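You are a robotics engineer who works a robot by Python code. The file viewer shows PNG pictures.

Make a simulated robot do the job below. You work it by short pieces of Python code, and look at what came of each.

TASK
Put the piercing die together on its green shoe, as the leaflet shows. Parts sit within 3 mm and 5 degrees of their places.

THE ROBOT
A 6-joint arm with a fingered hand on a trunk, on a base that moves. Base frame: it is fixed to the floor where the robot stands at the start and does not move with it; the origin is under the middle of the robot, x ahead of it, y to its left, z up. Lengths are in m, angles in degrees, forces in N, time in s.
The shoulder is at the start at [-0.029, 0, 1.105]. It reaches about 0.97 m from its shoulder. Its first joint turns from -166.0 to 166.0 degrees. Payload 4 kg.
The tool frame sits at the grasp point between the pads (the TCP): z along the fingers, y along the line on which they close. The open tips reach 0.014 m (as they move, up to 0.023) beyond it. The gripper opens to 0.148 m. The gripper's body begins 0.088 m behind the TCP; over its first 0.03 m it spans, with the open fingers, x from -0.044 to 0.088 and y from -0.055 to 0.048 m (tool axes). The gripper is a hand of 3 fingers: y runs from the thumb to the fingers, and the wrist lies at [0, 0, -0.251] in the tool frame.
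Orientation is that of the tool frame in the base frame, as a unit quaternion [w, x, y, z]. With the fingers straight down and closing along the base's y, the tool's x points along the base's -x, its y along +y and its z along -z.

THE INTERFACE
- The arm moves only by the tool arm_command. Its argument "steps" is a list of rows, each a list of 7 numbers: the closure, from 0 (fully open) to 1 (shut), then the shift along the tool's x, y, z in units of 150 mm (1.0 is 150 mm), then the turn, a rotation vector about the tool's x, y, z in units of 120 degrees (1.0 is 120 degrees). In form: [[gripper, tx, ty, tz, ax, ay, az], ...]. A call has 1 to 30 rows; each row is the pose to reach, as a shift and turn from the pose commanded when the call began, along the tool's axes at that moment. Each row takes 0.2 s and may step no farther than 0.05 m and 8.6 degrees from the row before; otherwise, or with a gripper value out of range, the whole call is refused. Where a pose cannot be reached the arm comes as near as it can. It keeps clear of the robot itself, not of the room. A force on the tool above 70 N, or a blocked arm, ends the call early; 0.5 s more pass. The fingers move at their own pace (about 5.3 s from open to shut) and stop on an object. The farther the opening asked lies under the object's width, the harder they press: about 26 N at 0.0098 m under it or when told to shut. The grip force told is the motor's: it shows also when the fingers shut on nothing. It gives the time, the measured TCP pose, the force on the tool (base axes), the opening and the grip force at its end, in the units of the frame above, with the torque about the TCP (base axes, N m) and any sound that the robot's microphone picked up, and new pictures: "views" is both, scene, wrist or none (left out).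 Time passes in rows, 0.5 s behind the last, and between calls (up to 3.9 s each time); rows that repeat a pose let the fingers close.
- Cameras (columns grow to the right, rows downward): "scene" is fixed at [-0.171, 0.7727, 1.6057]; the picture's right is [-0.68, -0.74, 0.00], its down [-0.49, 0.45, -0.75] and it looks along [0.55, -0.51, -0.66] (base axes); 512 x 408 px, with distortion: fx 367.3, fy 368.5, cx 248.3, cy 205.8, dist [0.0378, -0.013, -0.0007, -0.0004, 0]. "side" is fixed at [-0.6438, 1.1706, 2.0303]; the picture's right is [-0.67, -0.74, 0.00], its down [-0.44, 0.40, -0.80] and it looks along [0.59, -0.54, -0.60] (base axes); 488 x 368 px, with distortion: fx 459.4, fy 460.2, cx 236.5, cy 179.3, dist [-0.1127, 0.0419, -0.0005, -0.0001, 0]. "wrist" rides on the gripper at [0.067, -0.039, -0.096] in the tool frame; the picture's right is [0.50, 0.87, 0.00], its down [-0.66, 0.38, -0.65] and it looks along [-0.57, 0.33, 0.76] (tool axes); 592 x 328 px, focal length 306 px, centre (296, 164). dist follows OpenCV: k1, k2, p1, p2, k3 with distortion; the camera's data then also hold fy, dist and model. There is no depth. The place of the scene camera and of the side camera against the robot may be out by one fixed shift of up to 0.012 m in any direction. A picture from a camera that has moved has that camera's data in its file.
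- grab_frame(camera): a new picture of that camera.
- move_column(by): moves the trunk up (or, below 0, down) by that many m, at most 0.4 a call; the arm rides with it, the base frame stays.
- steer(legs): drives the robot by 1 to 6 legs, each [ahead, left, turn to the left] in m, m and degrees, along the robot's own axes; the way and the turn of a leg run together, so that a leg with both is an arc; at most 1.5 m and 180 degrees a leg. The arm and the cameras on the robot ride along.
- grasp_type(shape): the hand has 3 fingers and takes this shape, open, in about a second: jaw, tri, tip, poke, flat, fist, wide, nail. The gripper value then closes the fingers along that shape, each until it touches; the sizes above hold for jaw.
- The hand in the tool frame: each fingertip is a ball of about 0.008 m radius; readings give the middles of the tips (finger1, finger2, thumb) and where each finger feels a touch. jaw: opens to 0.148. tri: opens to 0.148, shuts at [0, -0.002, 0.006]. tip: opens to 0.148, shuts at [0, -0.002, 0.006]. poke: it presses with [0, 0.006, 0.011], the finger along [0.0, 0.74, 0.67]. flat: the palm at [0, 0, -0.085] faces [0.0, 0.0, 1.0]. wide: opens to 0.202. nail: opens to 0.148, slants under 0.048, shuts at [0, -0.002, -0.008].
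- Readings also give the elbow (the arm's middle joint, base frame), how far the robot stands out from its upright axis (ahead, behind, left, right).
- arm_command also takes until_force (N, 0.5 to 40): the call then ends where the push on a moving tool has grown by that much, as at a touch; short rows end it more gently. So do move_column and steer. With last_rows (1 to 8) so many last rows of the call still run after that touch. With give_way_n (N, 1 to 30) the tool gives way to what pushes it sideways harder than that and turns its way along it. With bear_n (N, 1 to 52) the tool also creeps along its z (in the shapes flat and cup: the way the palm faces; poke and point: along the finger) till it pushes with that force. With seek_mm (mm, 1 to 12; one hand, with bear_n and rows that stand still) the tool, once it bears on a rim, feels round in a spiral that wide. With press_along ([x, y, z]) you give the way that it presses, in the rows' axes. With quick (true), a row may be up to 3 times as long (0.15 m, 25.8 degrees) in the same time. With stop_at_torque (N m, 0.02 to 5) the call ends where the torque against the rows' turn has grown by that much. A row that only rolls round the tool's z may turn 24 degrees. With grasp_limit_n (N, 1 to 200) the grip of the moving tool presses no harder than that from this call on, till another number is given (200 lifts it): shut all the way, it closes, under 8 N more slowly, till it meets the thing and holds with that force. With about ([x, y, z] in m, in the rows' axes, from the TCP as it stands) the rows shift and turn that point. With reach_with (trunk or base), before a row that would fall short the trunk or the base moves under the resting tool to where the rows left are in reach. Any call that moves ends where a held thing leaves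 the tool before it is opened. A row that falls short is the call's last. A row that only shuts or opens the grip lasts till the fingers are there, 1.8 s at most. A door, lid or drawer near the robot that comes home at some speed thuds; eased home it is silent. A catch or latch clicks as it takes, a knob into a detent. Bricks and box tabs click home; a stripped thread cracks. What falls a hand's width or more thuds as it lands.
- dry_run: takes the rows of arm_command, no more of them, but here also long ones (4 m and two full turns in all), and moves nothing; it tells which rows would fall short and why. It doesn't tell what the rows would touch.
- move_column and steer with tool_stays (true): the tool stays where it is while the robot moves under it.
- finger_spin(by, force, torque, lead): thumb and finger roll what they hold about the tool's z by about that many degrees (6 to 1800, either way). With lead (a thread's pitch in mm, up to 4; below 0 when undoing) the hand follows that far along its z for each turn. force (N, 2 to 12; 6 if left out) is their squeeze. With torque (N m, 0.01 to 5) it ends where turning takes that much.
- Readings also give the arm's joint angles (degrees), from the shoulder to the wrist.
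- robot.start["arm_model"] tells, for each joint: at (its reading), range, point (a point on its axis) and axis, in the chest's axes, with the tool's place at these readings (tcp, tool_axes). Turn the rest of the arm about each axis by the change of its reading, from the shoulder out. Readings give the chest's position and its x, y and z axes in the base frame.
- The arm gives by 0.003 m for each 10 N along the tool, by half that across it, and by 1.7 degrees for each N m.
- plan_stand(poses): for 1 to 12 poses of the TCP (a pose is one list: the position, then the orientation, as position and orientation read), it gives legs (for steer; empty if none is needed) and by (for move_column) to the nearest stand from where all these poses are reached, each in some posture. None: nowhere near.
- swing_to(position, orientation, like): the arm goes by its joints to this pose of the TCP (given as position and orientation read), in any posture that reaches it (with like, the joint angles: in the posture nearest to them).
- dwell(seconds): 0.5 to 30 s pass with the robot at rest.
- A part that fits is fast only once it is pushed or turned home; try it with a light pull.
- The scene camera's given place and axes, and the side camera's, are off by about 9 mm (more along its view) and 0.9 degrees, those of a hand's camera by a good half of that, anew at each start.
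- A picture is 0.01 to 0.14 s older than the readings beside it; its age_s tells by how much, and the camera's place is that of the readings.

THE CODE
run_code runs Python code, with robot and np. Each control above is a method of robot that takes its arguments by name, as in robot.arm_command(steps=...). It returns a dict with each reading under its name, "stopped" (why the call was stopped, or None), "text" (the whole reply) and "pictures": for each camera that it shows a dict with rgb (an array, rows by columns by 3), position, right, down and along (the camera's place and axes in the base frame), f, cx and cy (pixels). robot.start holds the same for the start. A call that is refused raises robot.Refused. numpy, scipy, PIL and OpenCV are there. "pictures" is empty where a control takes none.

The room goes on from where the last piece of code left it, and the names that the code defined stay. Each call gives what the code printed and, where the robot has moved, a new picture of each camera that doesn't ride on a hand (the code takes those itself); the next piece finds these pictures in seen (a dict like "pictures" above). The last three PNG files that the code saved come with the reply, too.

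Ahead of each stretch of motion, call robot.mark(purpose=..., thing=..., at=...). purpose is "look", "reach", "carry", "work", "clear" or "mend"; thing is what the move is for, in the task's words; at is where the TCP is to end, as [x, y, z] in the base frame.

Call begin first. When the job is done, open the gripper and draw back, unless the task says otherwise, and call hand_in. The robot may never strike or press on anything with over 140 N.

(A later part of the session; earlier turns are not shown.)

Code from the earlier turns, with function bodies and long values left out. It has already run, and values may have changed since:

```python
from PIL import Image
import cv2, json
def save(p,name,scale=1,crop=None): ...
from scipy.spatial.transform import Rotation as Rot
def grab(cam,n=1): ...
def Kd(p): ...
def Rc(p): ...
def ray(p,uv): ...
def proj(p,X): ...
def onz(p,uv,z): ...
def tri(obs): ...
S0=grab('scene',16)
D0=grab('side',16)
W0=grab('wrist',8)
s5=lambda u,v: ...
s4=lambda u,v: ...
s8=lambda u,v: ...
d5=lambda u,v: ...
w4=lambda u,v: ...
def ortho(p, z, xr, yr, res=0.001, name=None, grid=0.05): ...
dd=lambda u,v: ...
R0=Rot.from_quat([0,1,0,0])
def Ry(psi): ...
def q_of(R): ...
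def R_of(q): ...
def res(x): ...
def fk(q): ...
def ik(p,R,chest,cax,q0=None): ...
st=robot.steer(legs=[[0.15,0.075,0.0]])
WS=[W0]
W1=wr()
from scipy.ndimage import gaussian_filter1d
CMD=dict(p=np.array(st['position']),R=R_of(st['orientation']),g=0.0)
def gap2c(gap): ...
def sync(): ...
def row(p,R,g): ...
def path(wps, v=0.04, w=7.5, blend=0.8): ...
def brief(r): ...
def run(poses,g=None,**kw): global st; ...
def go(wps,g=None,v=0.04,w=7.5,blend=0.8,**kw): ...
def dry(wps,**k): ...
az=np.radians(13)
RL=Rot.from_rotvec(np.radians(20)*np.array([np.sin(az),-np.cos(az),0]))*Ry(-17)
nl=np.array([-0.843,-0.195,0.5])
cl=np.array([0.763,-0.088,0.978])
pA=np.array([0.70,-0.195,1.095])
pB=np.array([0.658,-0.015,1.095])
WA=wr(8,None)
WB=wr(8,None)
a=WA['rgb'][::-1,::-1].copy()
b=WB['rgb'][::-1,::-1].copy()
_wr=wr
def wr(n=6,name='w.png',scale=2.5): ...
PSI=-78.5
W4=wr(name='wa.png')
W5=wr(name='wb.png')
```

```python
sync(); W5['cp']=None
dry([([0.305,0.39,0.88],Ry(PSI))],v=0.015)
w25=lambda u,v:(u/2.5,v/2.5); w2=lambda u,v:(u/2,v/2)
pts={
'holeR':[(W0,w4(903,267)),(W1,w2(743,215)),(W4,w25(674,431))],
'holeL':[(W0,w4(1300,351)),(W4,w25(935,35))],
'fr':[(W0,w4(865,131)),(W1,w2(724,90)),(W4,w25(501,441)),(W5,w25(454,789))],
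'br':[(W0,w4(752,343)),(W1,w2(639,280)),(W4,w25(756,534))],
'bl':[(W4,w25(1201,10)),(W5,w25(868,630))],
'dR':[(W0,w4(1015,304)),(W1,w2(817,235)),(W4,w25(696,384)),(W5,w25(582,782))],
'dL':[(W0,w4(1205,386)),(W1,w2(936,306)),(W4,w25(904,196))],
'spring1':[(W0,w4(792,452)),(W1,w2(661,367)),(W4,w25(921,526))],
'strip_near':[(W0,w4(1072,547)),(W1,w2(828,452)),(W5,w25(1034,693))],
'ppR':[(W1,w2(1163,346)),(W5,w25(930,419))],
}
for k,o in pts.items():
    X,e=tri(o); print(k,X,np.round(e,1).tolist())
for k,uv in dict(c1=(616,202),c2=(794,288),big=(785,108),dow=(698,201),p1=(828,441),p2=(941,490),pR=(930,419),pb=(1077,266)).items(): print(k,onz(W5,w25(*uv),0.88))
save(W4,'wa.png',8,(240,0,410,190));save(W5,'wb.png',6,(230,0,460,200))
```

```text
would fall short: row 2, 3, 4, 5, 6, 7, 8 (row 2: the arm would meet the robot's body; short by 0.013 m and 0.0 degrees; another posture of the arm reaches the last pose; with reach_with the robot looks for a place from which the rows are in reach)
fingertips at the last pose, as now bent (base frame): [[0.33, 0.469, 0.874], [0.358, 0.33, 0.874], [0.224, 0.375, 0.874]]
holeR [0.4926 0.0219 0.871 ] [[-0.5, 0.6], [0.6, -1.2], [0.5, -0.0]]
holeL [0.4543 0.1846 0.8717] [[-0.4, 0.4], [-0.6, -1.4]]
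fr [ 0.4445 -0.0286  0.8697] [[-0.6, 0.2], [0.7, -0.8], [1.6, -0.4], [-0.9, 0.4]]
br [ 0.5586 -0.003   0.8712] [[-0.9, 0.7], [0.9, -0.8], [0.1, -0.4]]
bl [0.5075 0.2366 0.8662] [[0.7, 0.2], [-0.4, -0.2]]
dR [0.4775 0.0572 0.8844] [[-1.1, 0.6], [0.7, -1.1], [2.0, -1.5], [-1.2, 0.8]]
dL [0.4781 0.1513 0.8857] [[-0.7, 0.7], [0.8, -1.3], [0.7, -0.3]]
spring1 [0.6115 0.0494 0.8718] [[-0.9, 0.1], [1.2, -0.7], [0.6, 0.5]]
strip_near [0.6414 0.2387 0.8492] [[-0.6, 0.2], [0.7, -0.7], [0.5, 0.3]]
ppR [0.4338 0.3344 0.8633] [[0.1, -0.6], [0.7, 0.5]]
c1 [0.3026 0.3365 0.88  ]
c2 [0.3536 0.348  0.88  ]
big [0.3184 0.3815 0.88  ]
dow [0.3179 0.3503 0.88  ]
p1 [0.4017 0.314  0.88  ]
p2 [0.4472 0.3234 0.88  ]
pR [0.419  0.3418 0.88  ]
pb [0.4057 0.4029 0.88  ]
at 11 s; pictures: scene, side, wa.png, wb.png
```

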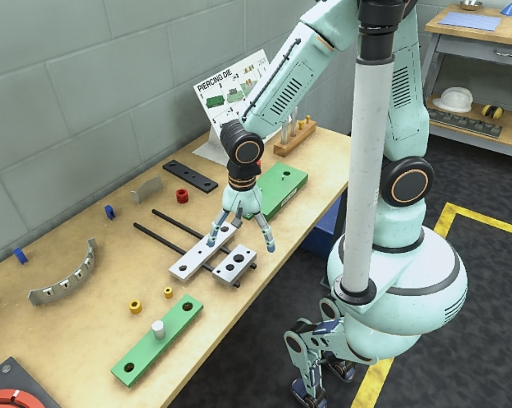

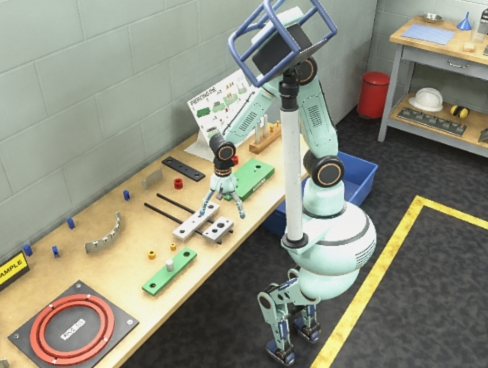

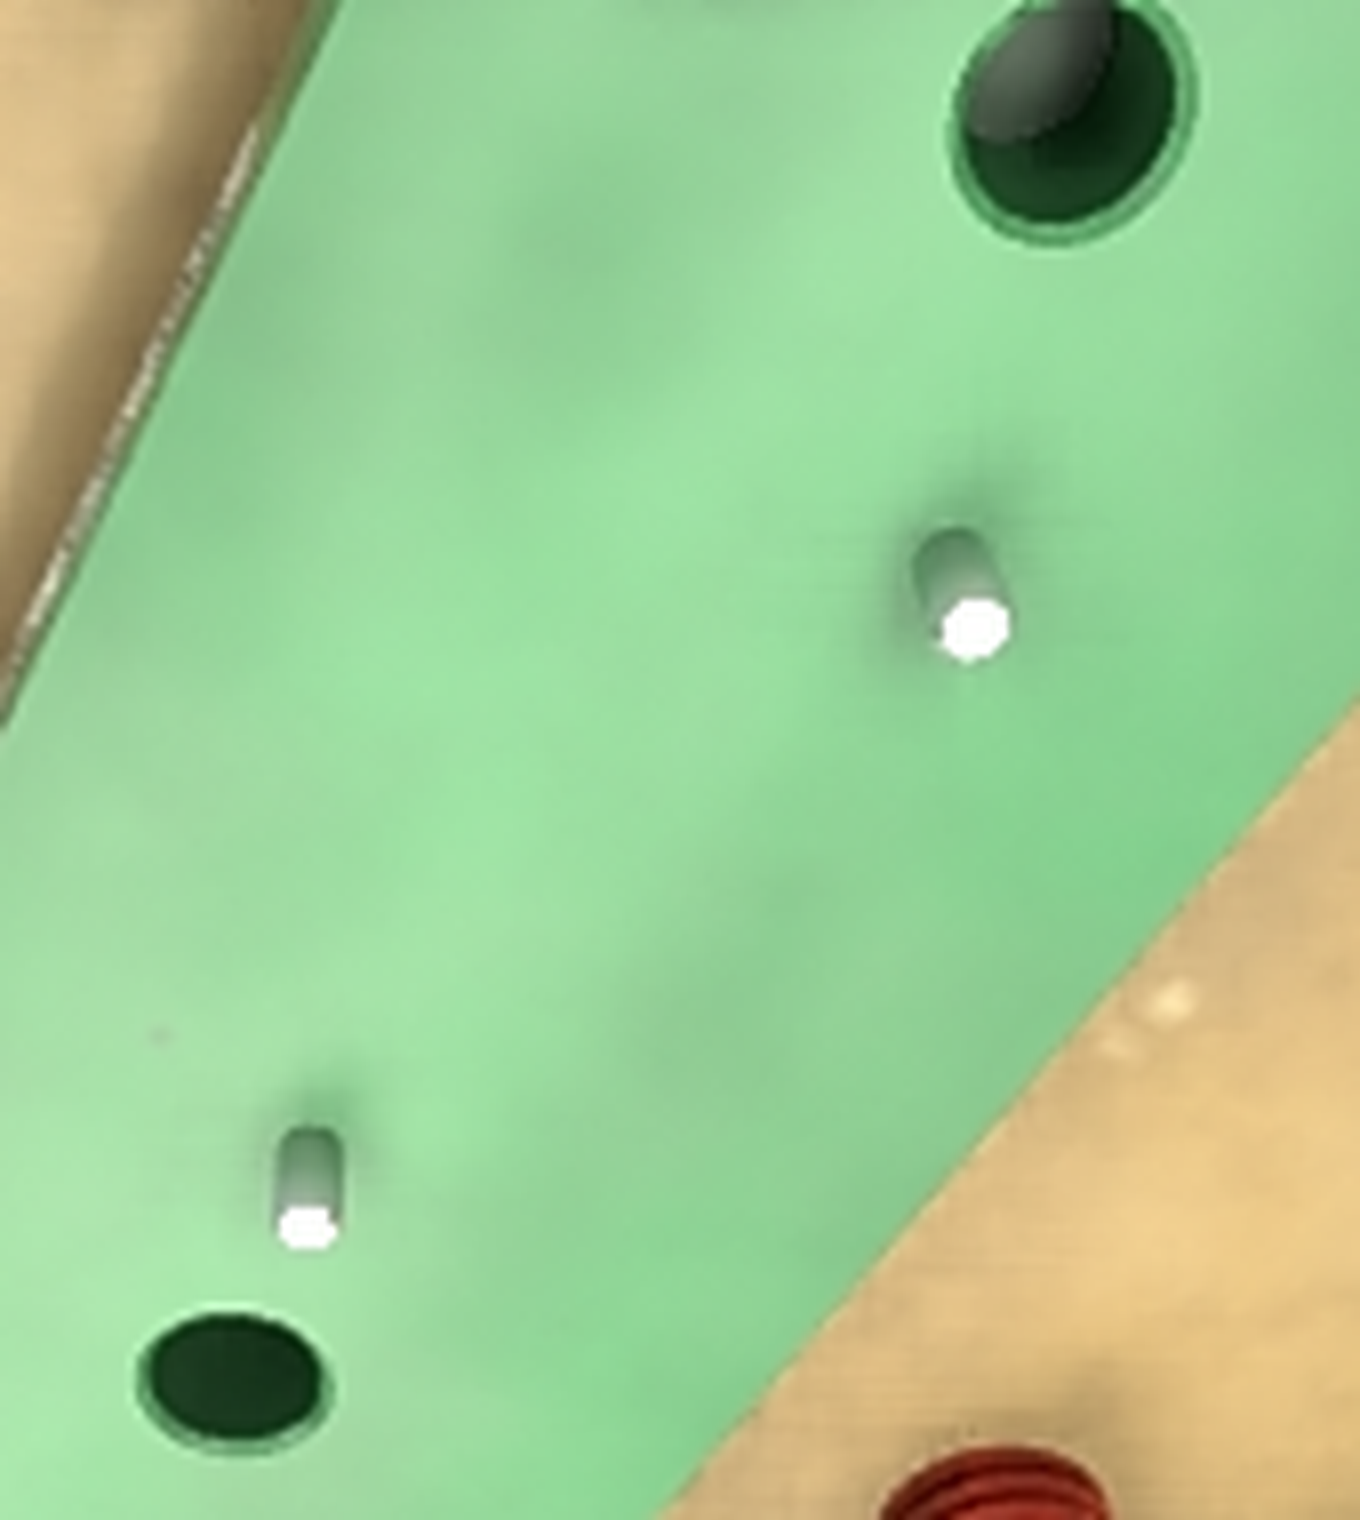

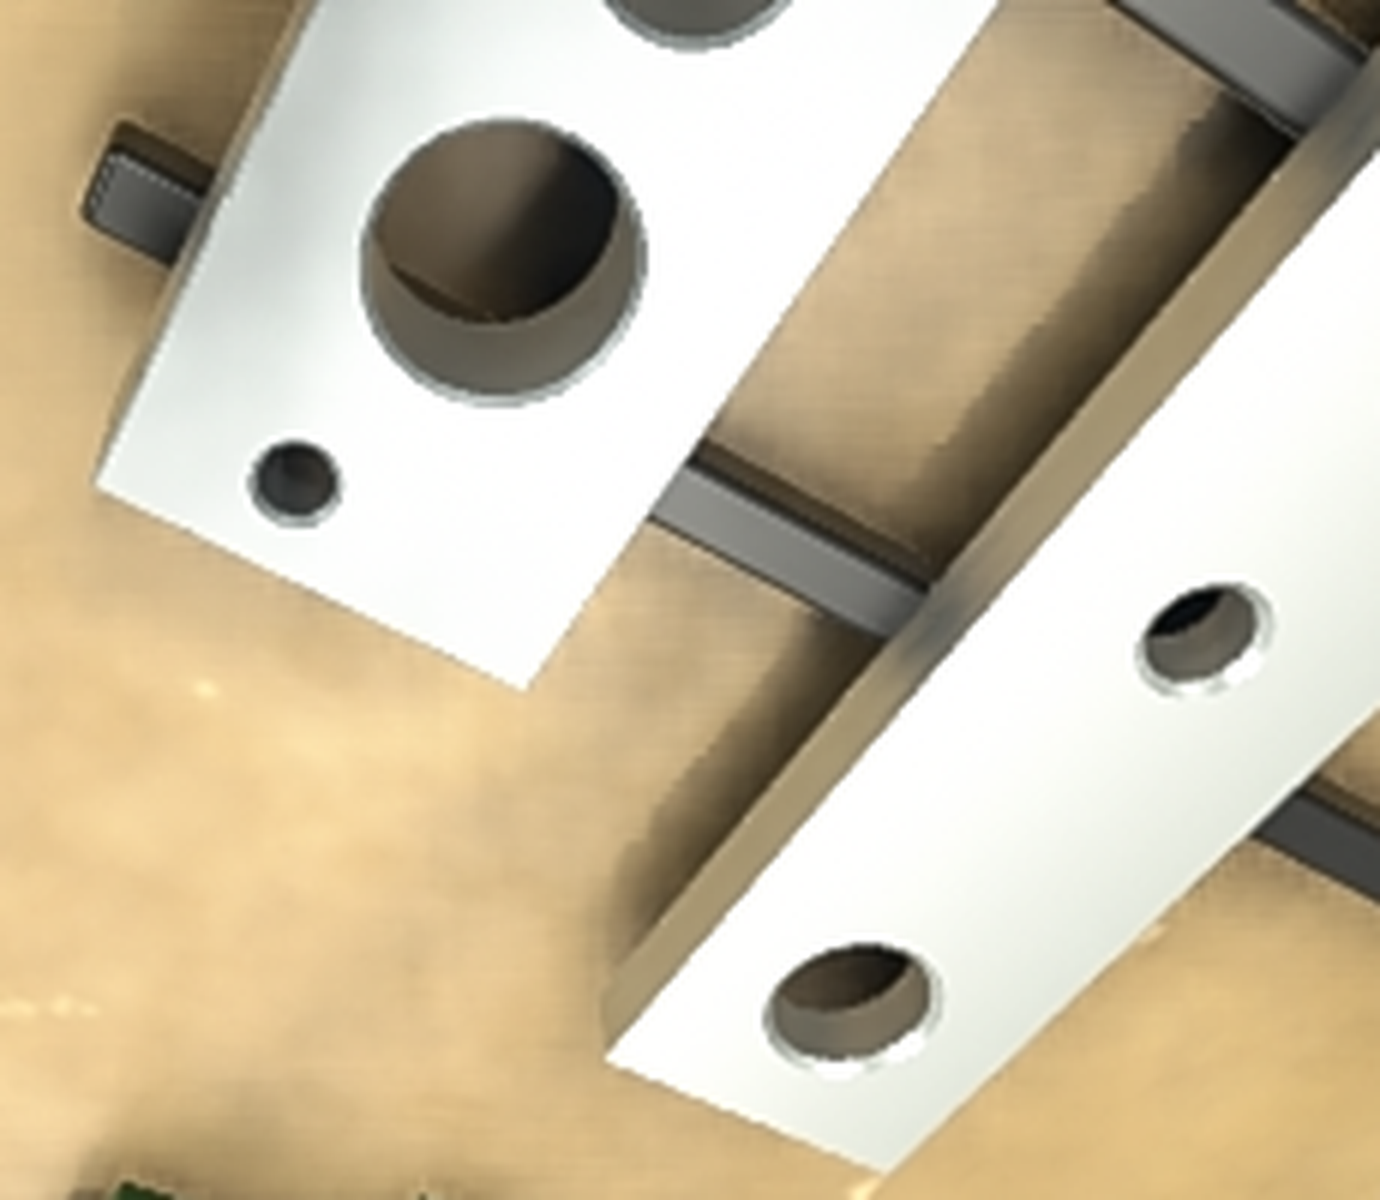

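```python
from scipy.ndimage import map_coordinates
V={};PR={}
def par(n,v,s,force=False):
    if force or n not in V: V[n]=float(v);PR[n]=(float(v),s)
def pars(pre,force=False,**k):
    for n,(v,s) in k.items(): par(pre+'.'+n,v,s,force)
class Trk(dict):
    def __init__(s,d): s.d=d;s.used=set()
    def __getitem__(s,k): s.used.add(k);return s.d[k]
def rv(a): return cv2.Rodrigues(np.array(a,float))[0]
def v3(V,n): return np.array([V[n+'x'],V[n+'y'],V[n+'z']])
def p6(n,st_,sr):
    for a in 'xyz': par(n+'.t'+a,0,st_);par(n+'.r'+a,0,np.radians(sr))
XN_p=np.array([0.0667,-0.0387,-0.0957])
XN_R=Rot.from_matrix([w['tR'].inv().apply(Rc(w)).T for w in WS]).mean().as_matrix()
p6('he',0.004,0.5);p6('S',0.012,1);p6('D',0.012,1)
def tcp0(w):
    Rcm=Rot.from_matrix(Rc(w).T@XN_R.T);R=Rot.concatenate([Rcm,w['tR']]).mean()
    return (w['position']-Rcm.apply(XN_p)+w['tp'])/2,R.as_matrix()
def reg(w):
    if 'id' not in w:
        w['id']='W%d'%[i for i,x in enumerate(WS) if x is w][0];w['t0']=tcp0(w);p6(w['id'],0.0006,0.08)
S0['id']='S';D0['id']='D'
def tool(V,w):
    n=w['id'];return w['t0'][0]+v3(V,n+'.t'),rv(v3(V,n+'.r'))@w['t0'][1]
def cam(V,w):
    reg(w);n=w['id']
    if n in 'SD': return w['position']+v3(V,n+'.t'),rv(v3(V,n+'.r'))@Rc(w).T
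    p,R=tool(V,w);return p+R@(XN_p+v3(V,'he.t')),R@rv(v3(V,'he.r'))@XN_R
def cal(w):
    p,R=cam(V,w);o=dict(w);o.update(position=p,right=R[:,0],down=R[:,1],along=R[:,2]);return o
def pj(V,w,X):
    p,R=cam(V,w);c=(np.atleast_2d(X)-p)@R;n=c[:,:2]/np.maximum(c[:,2:],1e-3)
    if 'dist' in w:
        d=w['dist'];r2=(n**2).sum(1);k=1+d[0]*r2+d[1]*r2**2
        n=np.c_[n[:,0]*k+2*d[2]*n[:,0]*n[:,1]+d[3]*(r2+2*n[:,0]**2),n[:,1]*k+d[2]*(r2+2*n[:,1]**2)+2*d[3]*n[:,0]*n[:,1]]
    return n*[w['f'],w.get('fy',w['f'])]+[w['cx'],w['cy']]
HELD=set()
def obj(o,x,y,z,th=0,tilt=0,held=False,s=0.02,sz=0.02,sth=10):
    pars(o,True,x=(x,s),y=(y,s),z=(z,sz),th=(th,sth),rx=(0,tilt),ry=(0,tilt))
    if held: HELD.add(o)
HF=np.array([[0,1,0],[1,0,0],[0,0,-1.]])  # hand frame (x: thumb->fingers, y: tool x, z up) in the tool frame
def pose(V,o,w=None):
    p=v3(V,o+'.');R=rv(np.radians([V[o+'.rx'],V[o+'.ry'],0]))@rv([0,0,np.radians(V[o+'.th'])])
    if o in HELD and w is not None:
        reg(w);a,B=tool(V,w);B=B@HF;return a+B@p,B@R
    return p,R
def ev(V,e):
    return e(V) if callable(e) else e
def W_(V,o,w,X): p,R=pose(V,o,w);return np.atleast_2d(X)@R.T+p
def line(o,f): 
    def c(V,w,t): a,b=map(np.array,f(V));return W_(V,o,w,a+np.outer(t,b-a))
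    c.closed=False;return c
def circ(o,f):
    def c(V,w,t): x,y,z,r=f(V);a=2*np.pi*t;return W_(V,o,w,np.c_[x+r*np.cos(a),y+r*np.sin(a),z+0*a])
    c.closed=True;return c
def arc(o,f,a0,a1):
    # part of a circle, angles counted from the direction toward the camera
    def c(V,w,t):
        x,y,z,r=f(V);p,R=pose(V,o,w);d=R.T@(cam(V,w)[0]-p);a=np.arctan2(d[1]-y,d[0]-x)+np.radians(a0+(a1-a0)*t);return np.c_[x+r*np.cos(a),y+r*np.sin(a),z+0*a]@R.T+p
    c.closed=False;return c
def silh(o,f,s):
    def c(V,w,t):
        x,y,z0,z1,r=f(V);p,R=pose(V,o,w);d=R.T@(cam(V,w)[0]-p);d=d[:2]-[x,y];a=np.arctan2(d[1],d[0])+s*np.arccos(min(r/np.linalg.norm(d),1))
        return np.c_[x+r*np.cos(a)+0*t,y+r*np.sin(a)+0*t,z0+(z1-z0)*t]@R.T+p
    c.closed=False;return c
def mk(polys,sc=2.5):
    m=np.zeros((328,592),np.uint8)
    for q in polys: cv2.fillPoly(m,[np.round(np.array(q)/sc).astype(np.int32)],1)
    return cv2.dilate(m,np.ones((7,7),np.uint8))
MOPEN=mk([[(200,48),(290,55),(328,105),(325,150),(294,205),(298,390),(335,490),(420,740),(435,820),(110,820),(62,400),(78,295),(140,110)],
[(1195,52),(1285,48),(1343,110),(1345,160),(1420,305),(1420,450),(1372,820),(1052,820),(1085,720),(1150,490),(1200,385),(1188,210),(1157,140),(1160,95)],
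[(706,590),(740,568),(778,590),(788,760),(960,820),(520,820),(696,760)]])
for w in WS: w['mask']=MOPEN
B={}
def find(w,c,rng=2.5,step=1.5,thr=6,pol=0,tr=(0,1)):
    tt=np.linspace(tr[0],tr[1],200);uv=pj(V,w,c(V,w,tt));H,Wd=w['rgb'].shape[:2]
    ds=np.linalg.norm(np.diff(np.clip(uv,-5,[Wd+5,H+5]),axis=0),axis=1)+1e-9;s=np.r_[0,np.cumsum(ds)];m=0 if c.closed else 2
    if s[-1]<=2*m+1: return None
    t=np.interp(np.arange(m,s[-1]-m,step),s,tt);uv=pj(V,w,c(V,w,t));d=pj(V,w,c(V,w,t+1e-4))-uv;d/=np.linalg.norm(d,axis=1)[:,None];n=np.c_[-d[:,1],d[:,0]]
    ok=(uv[:,0]>3)&(uv[:,0]<Wd-3)&(uv[:,1]>3)&(uv[:,1]<H-3)
    if w.get('mask') is not None: ok[ok]&=w['mask'][uv[ok,1].astype(int),uv[ok,0].astype(int)]==0
    t,uv,n,d=t[ok],uv[ok],n[ok],d[ok]
    if len(t)<3: return None
    o=np.arange(-rng-1,rng+1.01,.125);im=w['rgb'].astype(float);pr=0
    for a in (-.7,0,.7):
        q=uv[:,None]+o[None,:,None]*n[:,None]+a*d[:,None]-.5
        pr=pr+np.stack([map_coordinates(im[...,k],[q[...,1],q[...,0]],order=1,mode='nearest') for k in range(3)],-1)/3
    g3=gaussian_filter1d(pr,3.5,axis=1,order=1,mode='nearest')*8;g=np.linalg.norm(g3,axis=2)
    if pol: g=g*(np.sign(g3.sum(2))==pol)
    g=g[:,8:-8];o=o[8:-8];i=g.argmax(1);ok=(i>0)&(i<len(o)-1)&(g.max(1)>thr)
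    if ok.sum()<3: return None
    return t[ok],(uv+o[i][:,None]*n)[ok],n[ok]
def edge(w,name,c,sig=None,**k):
    reg(w);key=(id(w),name);B.pop(key,None);f=find(w,c,**k)
    if f is None: return
    t,uv,n=f;sg=(sig or 0.3)*max(1,np.sqrt(len(t)/8))
    B[key]=dict(w=w,name=name,c=c,uv=uv,f=lambda V:((pj(V,w,c(V,w,t))-uv)*n).sum(1),sig=sg,hub=0.5,k=k,s0=sig)
def point(w,name,f,uv,sig=0.4):
    reg(w);uv=np.array(uv,float);B[(id(w),name)]=dict(w=w,name=name,uv=uv[None],f=lambda V:(pj(V,w,f(V,w))[0]-uv),sig=sig,hub=1.5)
def con(name,f,sig): B[(0,name)]=dict(w=None,name=name,f=lambda V:np.atleast_1d(f(V)),sig=sig,hub=1e9)
SD={}
def solve(free=None,it=6):
    bl=[]
    for b in B.values():
        if 'dep' not in b: T=Trk(V);b['f'](T);b['dep']=T.used
        d=[k for k in b['dep'] if PR[k][1]>0 and (free is None or k.startswith(tuple(free)))]
        if d: bl.append((b,d))
    names=sorted({k for b,d in bl for k in d});ix={k:i for i,k in enumerate(names)};N=len(names);sg=np.array([PR[k][1] for k in names])
    for _ in range(it):
        Hh=np.eye(N);g=np.array([(V[k]-PR[k][0])/PR[k][1] for k in names])
        for b,d in bl:
            r=b['f'](V);J=np.zeros((len(r),len(d)))
            for j,k in enumerate(d):
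                v=V[k];V[k]=v+PR[k][1]*1e-4;J[:,j]=(b['f'](V)-r)*1e4;V[k]=v
            h=max(b['hub'],np.median(abs(r))) if _<2 else b['hub']
            wt=1/(1+(r/h)**2)/b['sig']**2;ii=[ix[k] for k in d];Hh[np.ix_(ii,ii)]+=J.T@(J*wt[:,None]);g[ii]+=J.T@(wt*r)
        dx=-np.linalg.solve(Hh,g)*sg
        for k,x in zip(names,dx): V[k]+=x
    SD.update(zip(names,np.sqrt(np.diag(np.linalg.inv(Hh)))*sg))
def refind(ws=None,pre='',rng=1.5):
    for b in list(B.values()):
        if 'c' in b and b['name'].startswith(pre) and (ws is None or any(b['w'] is x for x in ws)):
            k=dict(b['k']);k['rng']=rng;edge(b['w'],b['name'],b['c'],b['s0'],**k)
def show(*pre):
    for p in pre:
        o=[]
        for k in V:
            if k.startswith(p+'.') and PR[k][1]>0:
                s=k.split('.')[1];m=1 if (s in('th','rx','ry') and p+'.th' in V) else 57.3 if s in('rx','ry','rz') else 1e3
                o.append('%s %.2f(%.2f)'%(s,V[k]*m,SD.get(k,0)*m))
        print(p,' '.join(o))
def draw(w,name,crop=None,sc=4,extra=()):
    H,Wd=w['rgb'].shape[:2];crop=crop or (0,0,Wd,H);im=np.array(Image.fromarray(w['rgb']).crop(crop).resize((int((crop[2]-crop[0])*sc),int((crop[3]-crop[1])*sc)),Image.BICUBIC));o=np.array(crop[:2])
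    cs=[(b['c'],(255,0,255)) for b in B.values() if b['w'] is w and 'c' in b]+[(c,(0,120,255)) for c in extra]
    for c,col in cs: cv2.polylines(im,[np.round(np.clip((pj(V,w,c(V,w,np.linspace(0,1,60)))-o)*sc,-1e4,1e4)*8).astype(np.int32)],False,col,1,cv2.LINE_AA,3)
    for b in B.values():
        if b['w'] is w:
            for u in b['uv']: cv2.circle(im,tuple(np.round((u-o)*sc).astype(int).tolist()),1,(255,0,0),-1)
    Image.fromarray(im).save(name)
def rms(ws=None,pre=''):
    print('; '.join('%s %s %.2f/%.2f'%(b['w']['id'],b['name'],np.median(b['f'](V)),np.sqrt(np.mean(b['f'](V)**2))) for b in B.values() if b['w'] is not None and b['name'].startswith(pre) and (ws is None or any(b['w'] is x for x in ws))))
def box(o,m):
    # origin: middle of the top face. F front(-x) K back(+x) L left(+y) R right(-y); lower case: bottom edges
    d={}
    for n,(a,b) in dict(F=((-1,-1),(-1,1)),K=((1,-1),(1,1)),L=((-1,1),(1,1)),R=((-1,-1),(1,-1))).items():
        for nn,zz in ((n,0),(n.lower(),1)):
            d[nn]=line(o,lambda V,a=a,b=b,zz=zz:[(s[0]*V[m+'.w']/2,s[1]*V[m+'.l']/2,-V[m+'.h'] if zz else 0) for s in (a,b)])
    return d
def use(w,o,cs,names,**k):
    for n in names.split(): edge(w,o+':'+n,cs[n],**k)
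def lp(o,f): return lambda V,w:W_(V,o,w,np.array(f(V)))
def corner(o,m,a,b,z=0): return lp(o,lambda V:(a*V[m+'.w']/2,b*V[m+'.l']/2,-V[m+'.h'] if z else 0))
obj('shoe',0.4735,0.103,0.871,13)
pars('mS',w=(.117,.01),l=(.245,.01),h=(.03,.005),p=(.0835,.005),rR=(.0105,.003),rL=(.009,.003),dRx=(-.006,.005),dRy=(-.046,.005),dLx=(.015,.005),dLy=(.046,.005),dh=(.014,.004),dr=(.003,.001))
SH=box('shoe','mS')
SH['hR']=circ('shoe',lambda V:(0,-V['mS.p'],-.001,V['mS.rR']));SH['hL']=circ('shoe',lambda V:(0,V['mS.p'],-.001,V['mS.rL']))
SH['dR']=circ('shoe',lambda V:(V['mS.dRx'],V['mS.dRy'],V['mS.dh'],V['mS.dr']));SH['dL']=circ('shoe',lambda V:(V['mS.dLx'],V['mS.dLy'],V['mS.dh'],V['mS.dr']))
pf={'holeR':lp('shoe',lambda V:(0,-V['mS.p'],0)),'holeL':lp('shoe',lambda V:(0,V['mS.p'],0)),'fr':corner('shoe','mS',-1,-1),'br':corner('shoe','mS',1,-1),'bl':corner('shoe','mS',1,1),
'dR':lp('shoe',lambda V:(V['mS.dRx'],V['mS.dRy'],V['mS.dh'])),'dL':lp('shoe',lambda V:(V['mS.dLx'],V['mS.dLy'],V['mS.dh']))}
pts['holeR']+=[(S0,s5(683,666)),(D0,d5(641,284))];pts['holeL']+=[(S0,s5(539,802)),(D0,d5(526,383))];pts['fr']+=[(S0,s5(791,671)),(D0,d5(724,291))];pts['br']+=[(S0,s5(641,610)),(D0,d5(612,241))]
pts['spring1']+=[(S0,s5(529,603)),(D0,d5(522,236))];pts['strip_near']+=[(S0,s5(287,720)),(D0,d5(335,324))];pts['ppR']+=[(S0,s4(539,236)),(D0,d5(404,483))]
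pts['dR'][2]=(W4,(240+307/8,1228/8));pts['dL'][2]=(W4,(240+975/8,628/8))
pts['spring2']=[(S0,s5(160,760)),(D0,d5(241,352)),(W0,w4(1222,632))]
pts['post1top']=[(S0,s8(805,592)),(D0,d5(637,52)),(W0,w4(412,672)),(W1,(592-(230+940/6),328-(60+240/6)))]
pts['strip_far']=[(S0,s5(111,624)),(D0,d5(196,252)),(W1,w2(724,549)),(WB,(592-328/2.6,328-632/2.6))]
pts['leaf_tl']=[(S0,s8(66,372)),(D0,(467/2.5,254/2.5)),(WB,(592-408/2.6,328-156/2.6))]
pts['leaf_tr']=[(S0,s8(620,66)),(D0,(603/2.5,171/2.5)),(WA,(592-1068/2.6,328-150/2.6))]
for k,o in pts.items():
    if k not in pf:
        X=tri(o)[0];pars(k,x=(X[0],.05),y=(X[1],.05),z=(X[2],.05));pf[k]=lambda V,w,k=k:v3(V,k+'.')
    for w,uv in o: point(w,'pt:'+k,pf[k],uv,0.5)
solve(it=10);show('he','S','D','shoe','mS');rms()
```

```text
he tx 4.81(1.13) rx -0.12(0.14) ty -2.37(1.28) ry -0.14(0.12) tz -3.25(3.22) rz 0.20(0.14)
S tx 7.06(5.10) rx -0.09(0.26) ty 4.93(5.05) ry -0.16(0.29) tz -3.75(6.76) rz 0.70(0.24)
D tx 2.66(7.91) rx 0.13(0.26) ty -2.27(7.77) ry 0.41(0.28) tz -4.22(9.48) rz 0.54(0.23)
shoe x 472.13(0.73) y 105.27(0.76) z 871.24(3.49) th 12.60(0.17)
mS w 119.47(0.57) l 248.83(0.92) h 30.00(0.00) p 84.82(0.37) rR 10.50(0.00) rL 9.00(0.00) dRx -7.83(0.37) dRy -47.19(0.45) dLx 14.86(0.43) dLy 46.57(0.38) dh 14.88(0.46) dr 3.00(0.00)
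W0 pt:holeR 0.16/0.21; W1 pt:holeR -0.12/0.13; W4 pt:holeR 0.05/0.05; S pt:holeR 0.12/0.21; D pt:holeR 0.05/0.09; W0 pt:holeL -0.06/0.06; W4 pt:holeL 0.02/0.04; S pt:holeL 0.01/0.08; D pt:holeL 0.08/0.09; W0 pt:fr -0.04/0.25; W1 pt:fr 0.16/0.16; W4 pt:fr 0.36/0.49; W5 pt:fr -0.43/0.45; S pt:fr -0.17/0.20; D pt:fr -0.44/0.63; W0 pt:br -0.11/0.27; W1 pt:br 0.05/0.08; W4 pt:br -0.48/0.49; S pt:br -0.26/0.35; D pt:br -0.36/0.43; W4 pt:bl -0.04/0.04; W5 pt:bl 0.12/0.18; W0 pt:dR 0.01/0.26; W1 pt:dR 0.01/0.01; W4 pt:dR 0.08/0.17; W5 pt:dR -0.36/0.38; W0 pt:dL 0.21/0.22; W1 pt:dL -0.11/0.12; W4 pt:dL 0.01/0.03; W0 pt:spring1 -0.35/0.37; W1 pt:spring1 0.21/0.24; W4 pt:spring1 0.29/0.30; S pt:spring1 0.26/0.31; D pt:spring1 0.20/0.22; W0 pt:strip_near 0.06/0.07; W1 pt:strip_near -0.21/0.21; W5 pt:strip_near 0.32/0.33; S pt:strip_near 0.36/0.38; D pt:strip_near 0.25/0.25; W1 pt:ppR -0.08/0.13; W5 pt:ppR 0.02/0.05; S pt:ppR -0.07/0.14; D pt:ppR -0.19/0.19; S pt:spring2 -0.08/0.13; D pt:spring2 -0.05/0.07; W0 pt:spring2 -0.03/0.09; S pt:post1top -0.10/0.16; D pt:post1top 0.54/0.59; W0 pt:post1top 0.07/0.21; W1 pt:post1top -0.03/0.07; S pt:strip_far 0.24/0.24; D pt:strip_far -0.08/0.14; W1 pt:strip_far 0.42/0.42; W3 pt:strip_far -0.25/0.25; S pt:leaf_tl -0.32/0.33; D pt:leaf_tl 0.19/0.23; W3 pt:leaf_tl -0.03/0.07; S pt:leaf_tr 0.03/0.24; D pt:leaf_tr -0.24/0.24; W2 pt:leaf_tr -0.02/0.07
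at 11 s; pictures: none, as the robot has not moved
```

```python
for w in (W0,W1,W4,S0,D0): use(w,'shoe',SH,'F K L R hR hL',rng=2)
use(W5,'shoe',SH,'F K L',rng=2);use(W4,'shoe',SH,'dR dL',rng=2)
point(W0,'pt:frb',corner('shoe','mS',-1,-1,1),w4(858,73));point(W1,'pt:frb',corner('shoe','mS',-1,-1,1),w2(715,70));point(W5,'pt:flb',corner('shoe','mS',-1,1,1),w25(625,492))
point(S0,'pt:flb',corner('shoe','mS',-1,1,1),s5(583,913),.7)
# die block
obj('die',0.319,0.40,0.87,12.6);pars('mD',w=(.055,.01),l=(.115,.01),h=(.02,.005),by=(-.015,.005),br=(.0135,.003),sy=(.02,.005),sr=(.01,.003),dr=(.0045,.001))
def DIEc(o):
    d=box(o,'mD');d['b']=circ(o,lambda V:(0,V['mD.by'],0,V['mD.br']));d['s']=circ(o,lambda V:(0,V['mD.sy'],0,V['mD.sr']))
    d['dR']=circ(o,lambda V:(V['mS.dRx'],V['mS.dRy'],0,V['mD.dr']));d['dL']=circ(o,lambda V:(V['mS.dLx'],V['mS.dLy'],0,V['mD.dr']));return d
DI=DIEc('die');w6=lambda u,v:(230+u/6,v/6)
def many(n,f,obs,sig=0.6):
    for w,uv in obs: point(w,'pt:'+n,f,uv,sig)
many('die_fr',corner('die','mD',-1,-1),[(W5,w6(96,485)),(S0,s4(668,333)),(D0,d5(519,558))])
many('die_br',corner('die','mD',1,-1),[(W5,w6(526,692)),(S0,s4(599,295)),(D0,d5(461,530))])
many('die_bl',corner('die','mD',1,1),[(S0,s4(488,407)),(D0,d5(363,618))])
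many('die_b',lp('die',lambda V:(0,V['mD.by'],0)),[(S0,s4(594,353)),(D0,d5(453,576)),(W5,w6(503,270))])
many('die_s',lp('die',lambda V:(0,V['mD.sy'],0)),[(S0,s4(560,389)),(D0,d5(424,603))])
many('die_dR',lp('die',lambda V:(V['mS.dRx'],V['mS.dRy'],0)),[(S0,s4(633,328)),(D0,d5(488,556)),(W5,w6(296,483))])
many('die_dL',lp('die',lambda V:(V['mS.dLx'],V['mS.dLy'],0)),[(S0,s4(514,406)),(D0,d5(385,617))])
def PLc(o,m):
    d=box(o,m)
    for n,f in dict(hR=lambda V:-V['mS.p'],hL=lambda V:V['mS.p'],b=lambda V:V['mD.by'],s=lambda V:V['mD.sy']).items(): d[n]=circ(o,lambda V,f=f,n=n:(0,f(V),-.001,V[m+'.'+n]))
    return d
for m,h in (('mP',.013),('mK',.008),('mT',.015)): pars(m,w=(.05,.005),l=(.225,.01),h=(h,.004),hR=(.011,.002),hL=(.0095,.002),b=(.0065,.002),s=(.0045,.002))
hp=lambda o,s:lp(o,lambda V:(0,s*V['mS.p'],0))
obj('pp',0.415,0.42,0.863,12.6);PP=PLc('pp','mP')
many('ppR',hp('pp',-1),pts['ppR']);many('ppL',hp('pp',1),[(S0,s4(372,392)),(D0,d5(261,607))])
many('pp_fr',corner('pp','mP',-1,-1),[(W5,w6(605,1058)),(S0,s4(592,231))]);many('pp_br',corner('pp','mP',1,-1),[(W5,w6(884,1177)),(S0,s4(533,201))])
obj('strip',0.725,0.25,0.849,98);KK=PLc('strip','mK')
many('strip_near',hp('strip',1),pts['strip_near']);many('strip_far',hp('strip',-1),pts['strip_far'])
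obj('top',0.275,0.645,0.865,12.6,sz=.004);TT=PLc('top','mT')
many('topR',hp('top',-1),[(S0,s4(390,546)),(D0,d5(283,720))]);many('topL',hp('top',1),[(S0,s4(156,789)),(D0,d5(114,877))])
solve(it=8)
use(W5,'die',DI,'F K R b s dR');use(S0,'die',DI,'F K R L b s');use(W5,'pp',PP,'F K R f hR b',rng=3);use(S0,'pp',PP,'F K R L hR hL b');use(S0,'top',TT,'F K R L hR hL')
use(W1,'strip',KK,'F R hR hL');use(WB,'strip',KK,'R F hR b',rng=4);use(S0,'strip',KK,'F R hR hL')
solve();refind();solve();show('he','S','shoe','mS','die','mD','pp','mP','strip','mK','top','mT','W0','W1','W4','W5')
draw(W5,'wa.png',(170,0,590,328),3.5);draw(W4,'wb.png',(180,0,500,240),4);draw(S0,'s.png',(100,150,320,395),5)
```

```text
he tx 5.64(0.86) rx -0.11(0.08) ty -2.98(0.91) ry -0.15(0.07) tz -4.96(2.32) rz 0.19(0.11)
S tx 7.58(2.31) rx -0.21(0.09) ty 6.16(2.20) ry -0.48(0.10) tz -10.29(2.98) rz 0.52(0.11)
shoe x 471.99(0.59) y 105.14(0.58) z 873.02(2.53) th 12.60(0.11)
mS w 119.96(0.27) l 250.05(0.55) h 30.59(0.46) p 85.17(0.20) rR 11.09(0.09) rL 9.05(0.08) dRx -8.31(0.11) dRy -46.99(0.19) dLx 14.81(0.17) dLy 47.11(0.18) dh 14.45(0.25) dr 3.04(0.07)
die x 314.20(0.96) y 398.07(0.98) z 874.42(2.58) th 12.63(0.15)
mD w 55.91(0.22) l 116.27(0.39) h 20.00(0.00) by -16.16(0.16) br 14.65(0.09) sy 19.81(0.28) sr 10.96(0.20) dr 4.55(0.09)
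pp x 411.83(0.91) y 420.27(0.92) z 867.19(2.57) th 12.52(0.12)
mP w 52.54(0.21) l 221.52(0.60) h 13.72(0.23) hR 11.30(0.12) hL 9.36(0.33) b 6.62(0.10) s 4.50(0.00)
strip x 725.48(0.77) y 251.53(0.74) z 853.35(2.62) th 98.02(0.15)
mK w 52.02(0.50) l 221.38(0.78) h 8.00(0.00) hR 10.83(0.20) hL 8.84(0.23) b 6.50(0.00) s 4.50(0.00)
top x 273.92(1.87) y 642.49(1.58) z 866.95(2.73) th 12.64(0.16)
mT w 52.21(0.40) l 220.60(0.75) h 15.00(0.00) hR 11.66(0.27) hL 9.49(0.22) b 6.50(0.00) s 4.50(0.00)
W0 tx -0.03(0.50) rx -0.04(0.06) ty -0.17(0.50) ry -0.02(0.07) tz 0.00(0.48) rz -0.02(0.06)
W1 tx 0.19(0.47) rx -0.00(0.06) ty 0.29(0.45) ry 0.01(0.06) tz 0.06(0.44) rz 0.04(0.06)
W4 tx 0.45(0.49) rx -0.02(0.07) ty -0.17(0.49) ry -0.05(0.07) tz 0.60(0.39) rz -0.01(0.06)
W5 tx -0.38(0.50) rx 0.01(0.07) ty 0.16(0.52) ry -0.03(0.07) tz -0.30(0.43) rz -0.06(0.06)
at 11 s; pictures: wa.png, wb.png, s.png
```

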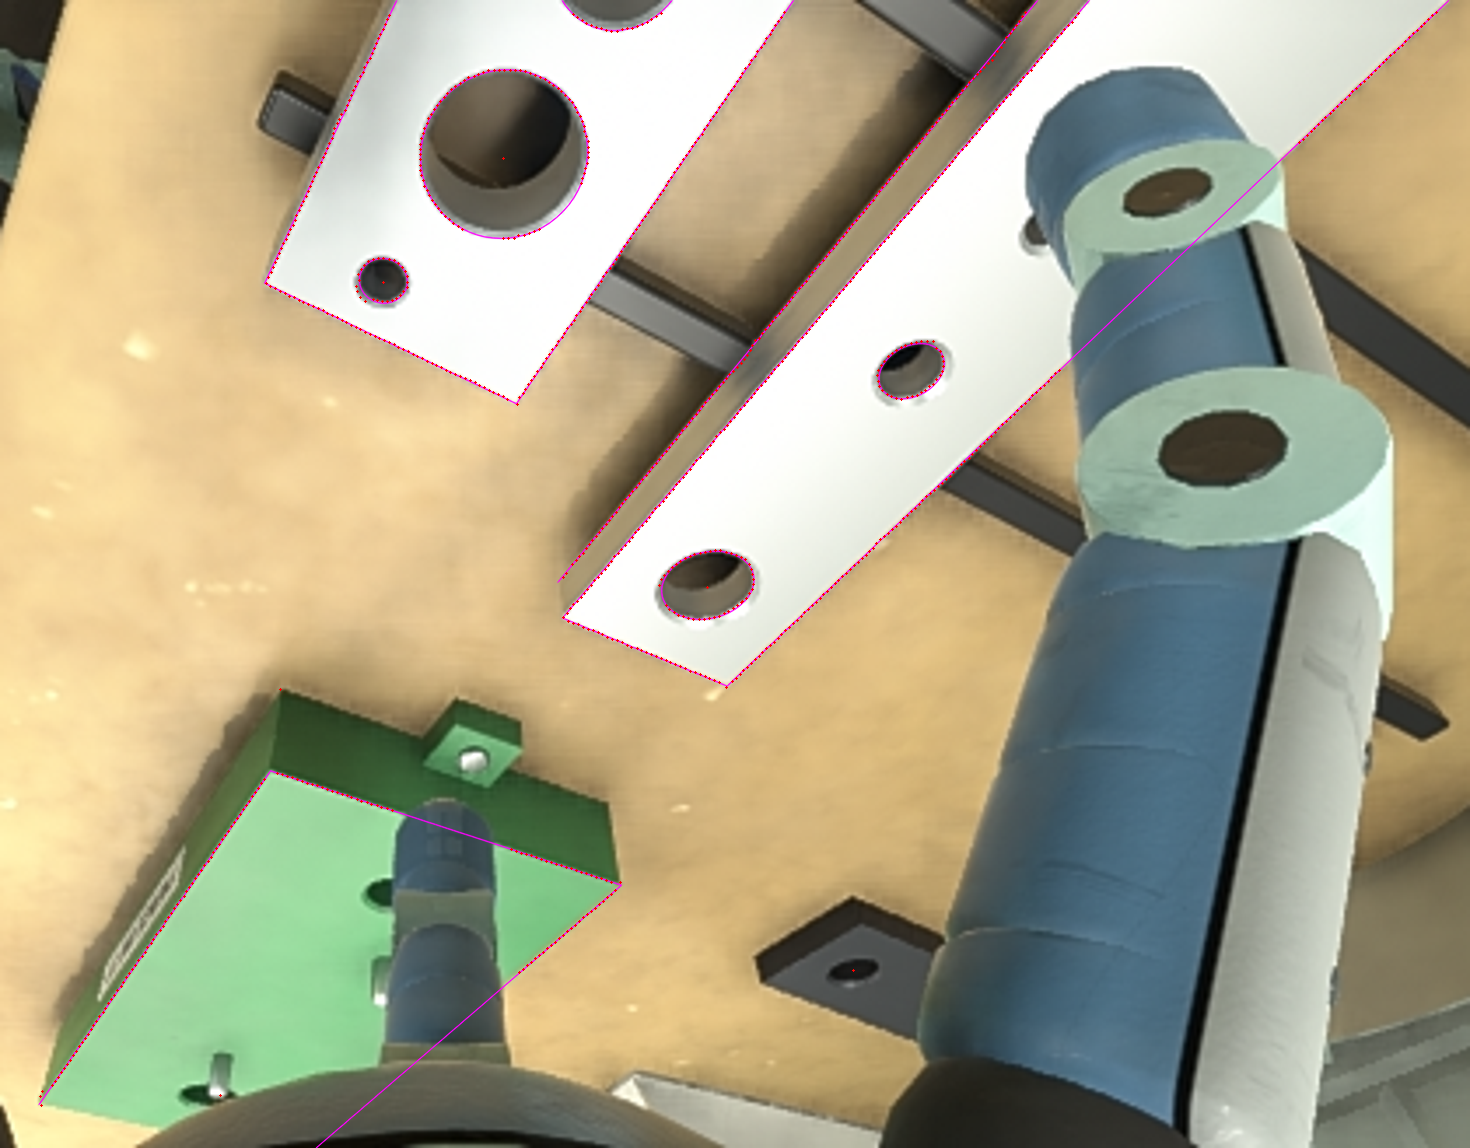

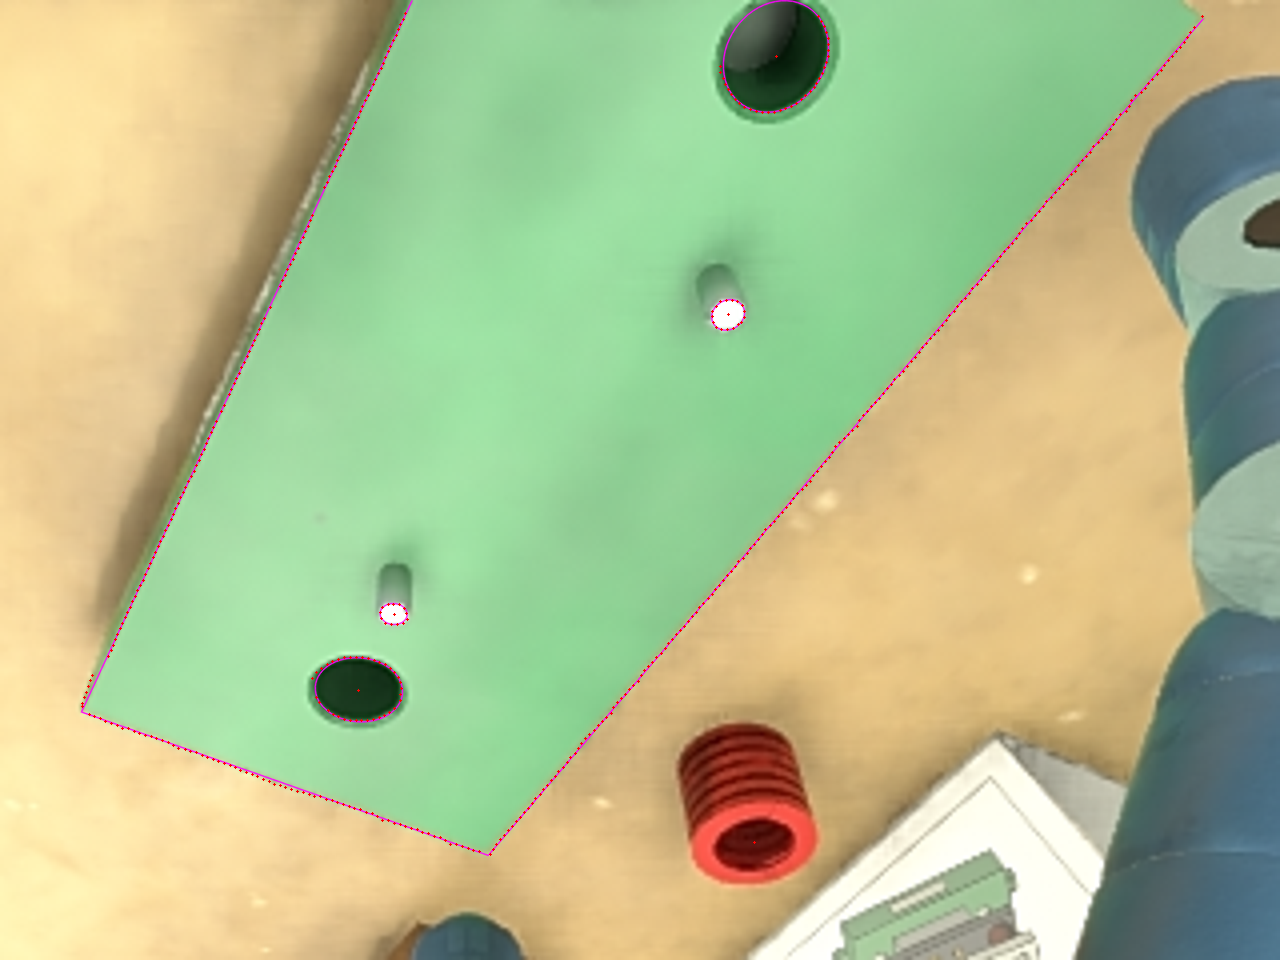

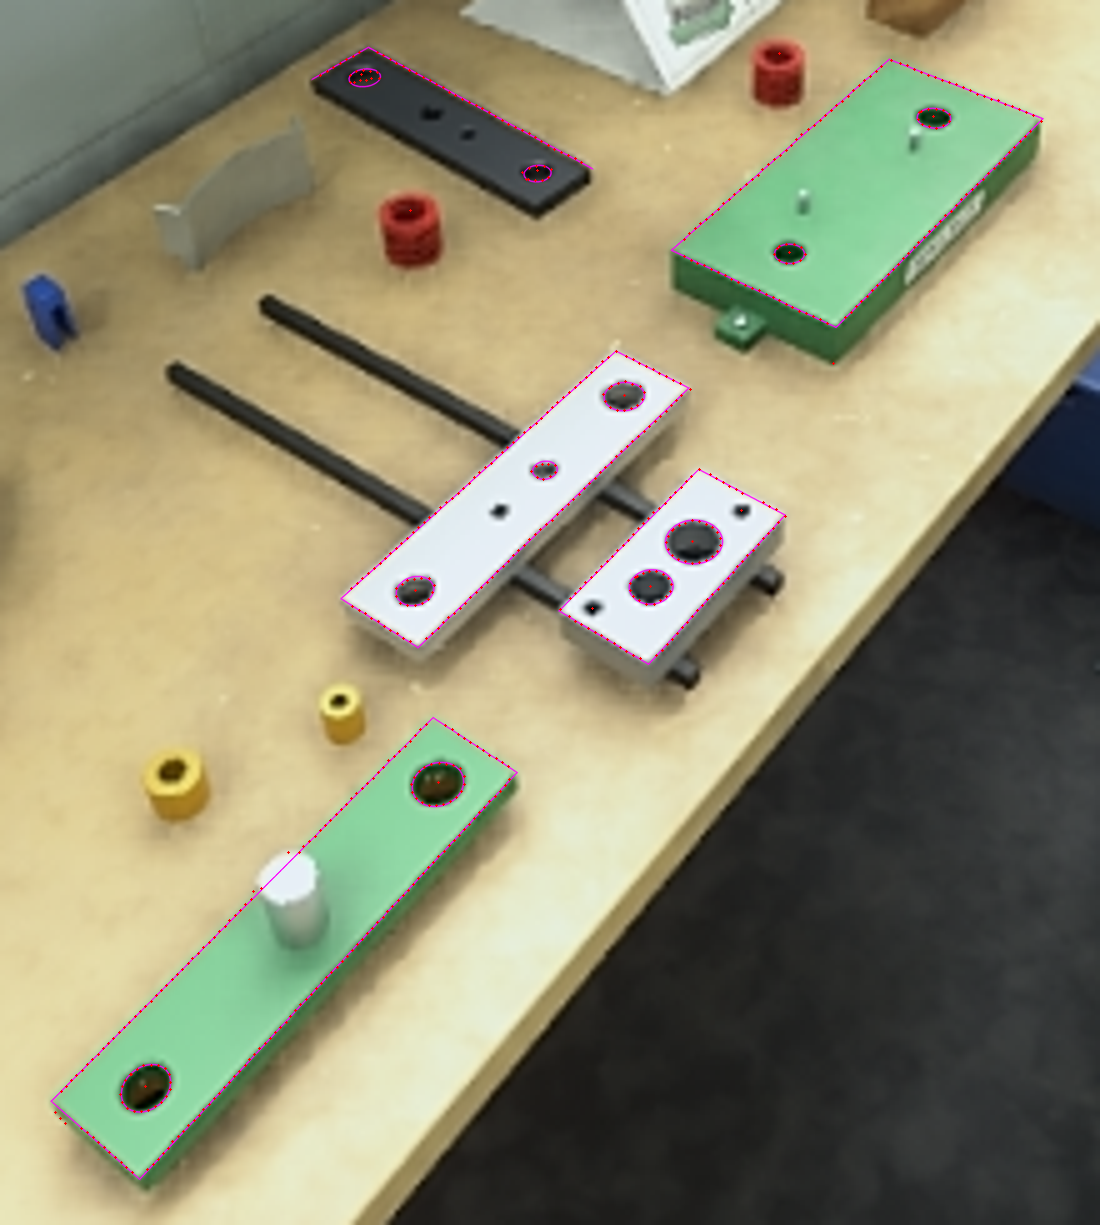

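```python
sh=np.array(st['chest position'])+np.array(st['chest axes'])[0]*0.03;print(sh,st['chest axes'],st['trunk travel left (down, up)'])
def ok(p,R): return robot.dry_run(steps=[row(p,R,CMD['g'])])['text'].split('\n')[0]
for r in (0.38,0.48,0.59):
    for z in (0.86,0.96):
        print(r,z,[(a,ok([sh[0]+r*np.cos(np.radians(a)),sh[1]+r*np.sin(np.radians(a)),z],Ry(-77.4)).startswith('every')) for a in (45,50,55,60,65,70,75,80)])
print(ok([0.326,0.401,0.87],Ry(-77.4)));print(ok([0.285,0.645,0.865],Ry(-77.4)))
P={'die':([0.326,0.401,0.87],-77.4),'die2':([0.326,0.401,0.92],-77.4),'top':([0.285,0.645,0.865],-77.4),'top2':([0.285,0.645,0.95],-77.4),'btn':([0.38,0.65,0.86],-77.4),'strip':([0.725,0.263,0.858],8),
'punch':([0.66,-0.27,0.92],-77.4),'post':([0.625,-0.15,1.06],-77.4),'spr':([0.645,0.333,0.87],-77.4),'shoe':([0.472,0.105,0.89],-77.4),'shoeup':([0.472,0.105,1.06],-77.4)}
print(robot.plan_stand(poses=[list(p)+q_of(Ry(a)) for p,a in P.values()])['text'])
def ball(c,r):
    def f(V,w,t):
        p,R=tool(V,w);C=p+R@c;d=C-cam(V,w)[0];d/=np.linalg.norm(d);a=np.cross(d,[0,0,1.]);a/=np.linalg.norm(a);b=np.cross(d,a);return C+r*(np.outer(np.cos(2*np.pi*t),a)+np.outer(np.sin(2*np.pi*t),b))
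    return f
draw(W5,'wa.png',None,2.5,[ball(t,.008) for t in W5['tips']])
draw(WA,'wb.png',(256,215,336,328),9,[ball(t,.008) for t in W5['tips']])
```

```text
[0.1215 0.0737 1.1056] [[0.9887, 0.001, -0.1496], [-0.001, 1.0, 0.0003], [0.1496, -0.0001, 0.9887]] [-0.256, 0.061]
0.38 0.86 [(45, True), (50, True), (55, False), (60, False), (65, False), (70, False), (75, False), (80, False)]
0.38 0.96 [(45, True), (50, True), (55, False), (60, False), (65, False), (70, False), (75, False), (80, False)]
0.48 0.86 [(45, True), (50, False), (55, False), (60, False), (65, False), (70, False), (75, False), (80, False)]
0.48 0.96 [(45, True), (50, True), (55, False), (60, False), (65, False), (70, False), (75, False), (80, False)]
0.59 0.86 [(45, True), (50, False), (55, False), (60, False), (65, False), (70, False), (75, False), (80, False)]
0.59 0.96 [(45, True), (50, False), (55, False), (60, False), (65, False), (70, False), (75, False), (80, False)]
would fall short: row 1 (row 1: the arm would meet the robot's body; short by 0.1 m and 1.0 degrees; another posture of the arm reaches the last pose; with reach_with the robot looks for a place from which the rows are in reach)
would fall short: row 1 (row 1: the arm would meet the robot's body; short by 0.301 m and 1.0 degrees; another posture of the arm reaches the last pose; with reach_with the robot looks for a place from which the rows are in reach)
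legs: [[0.075, 0.075, 0.0], [0.0, 0.0, 15.0]]
by: -0.1
at 11 s; pictures: scene, side, wa.png, wb.png
```

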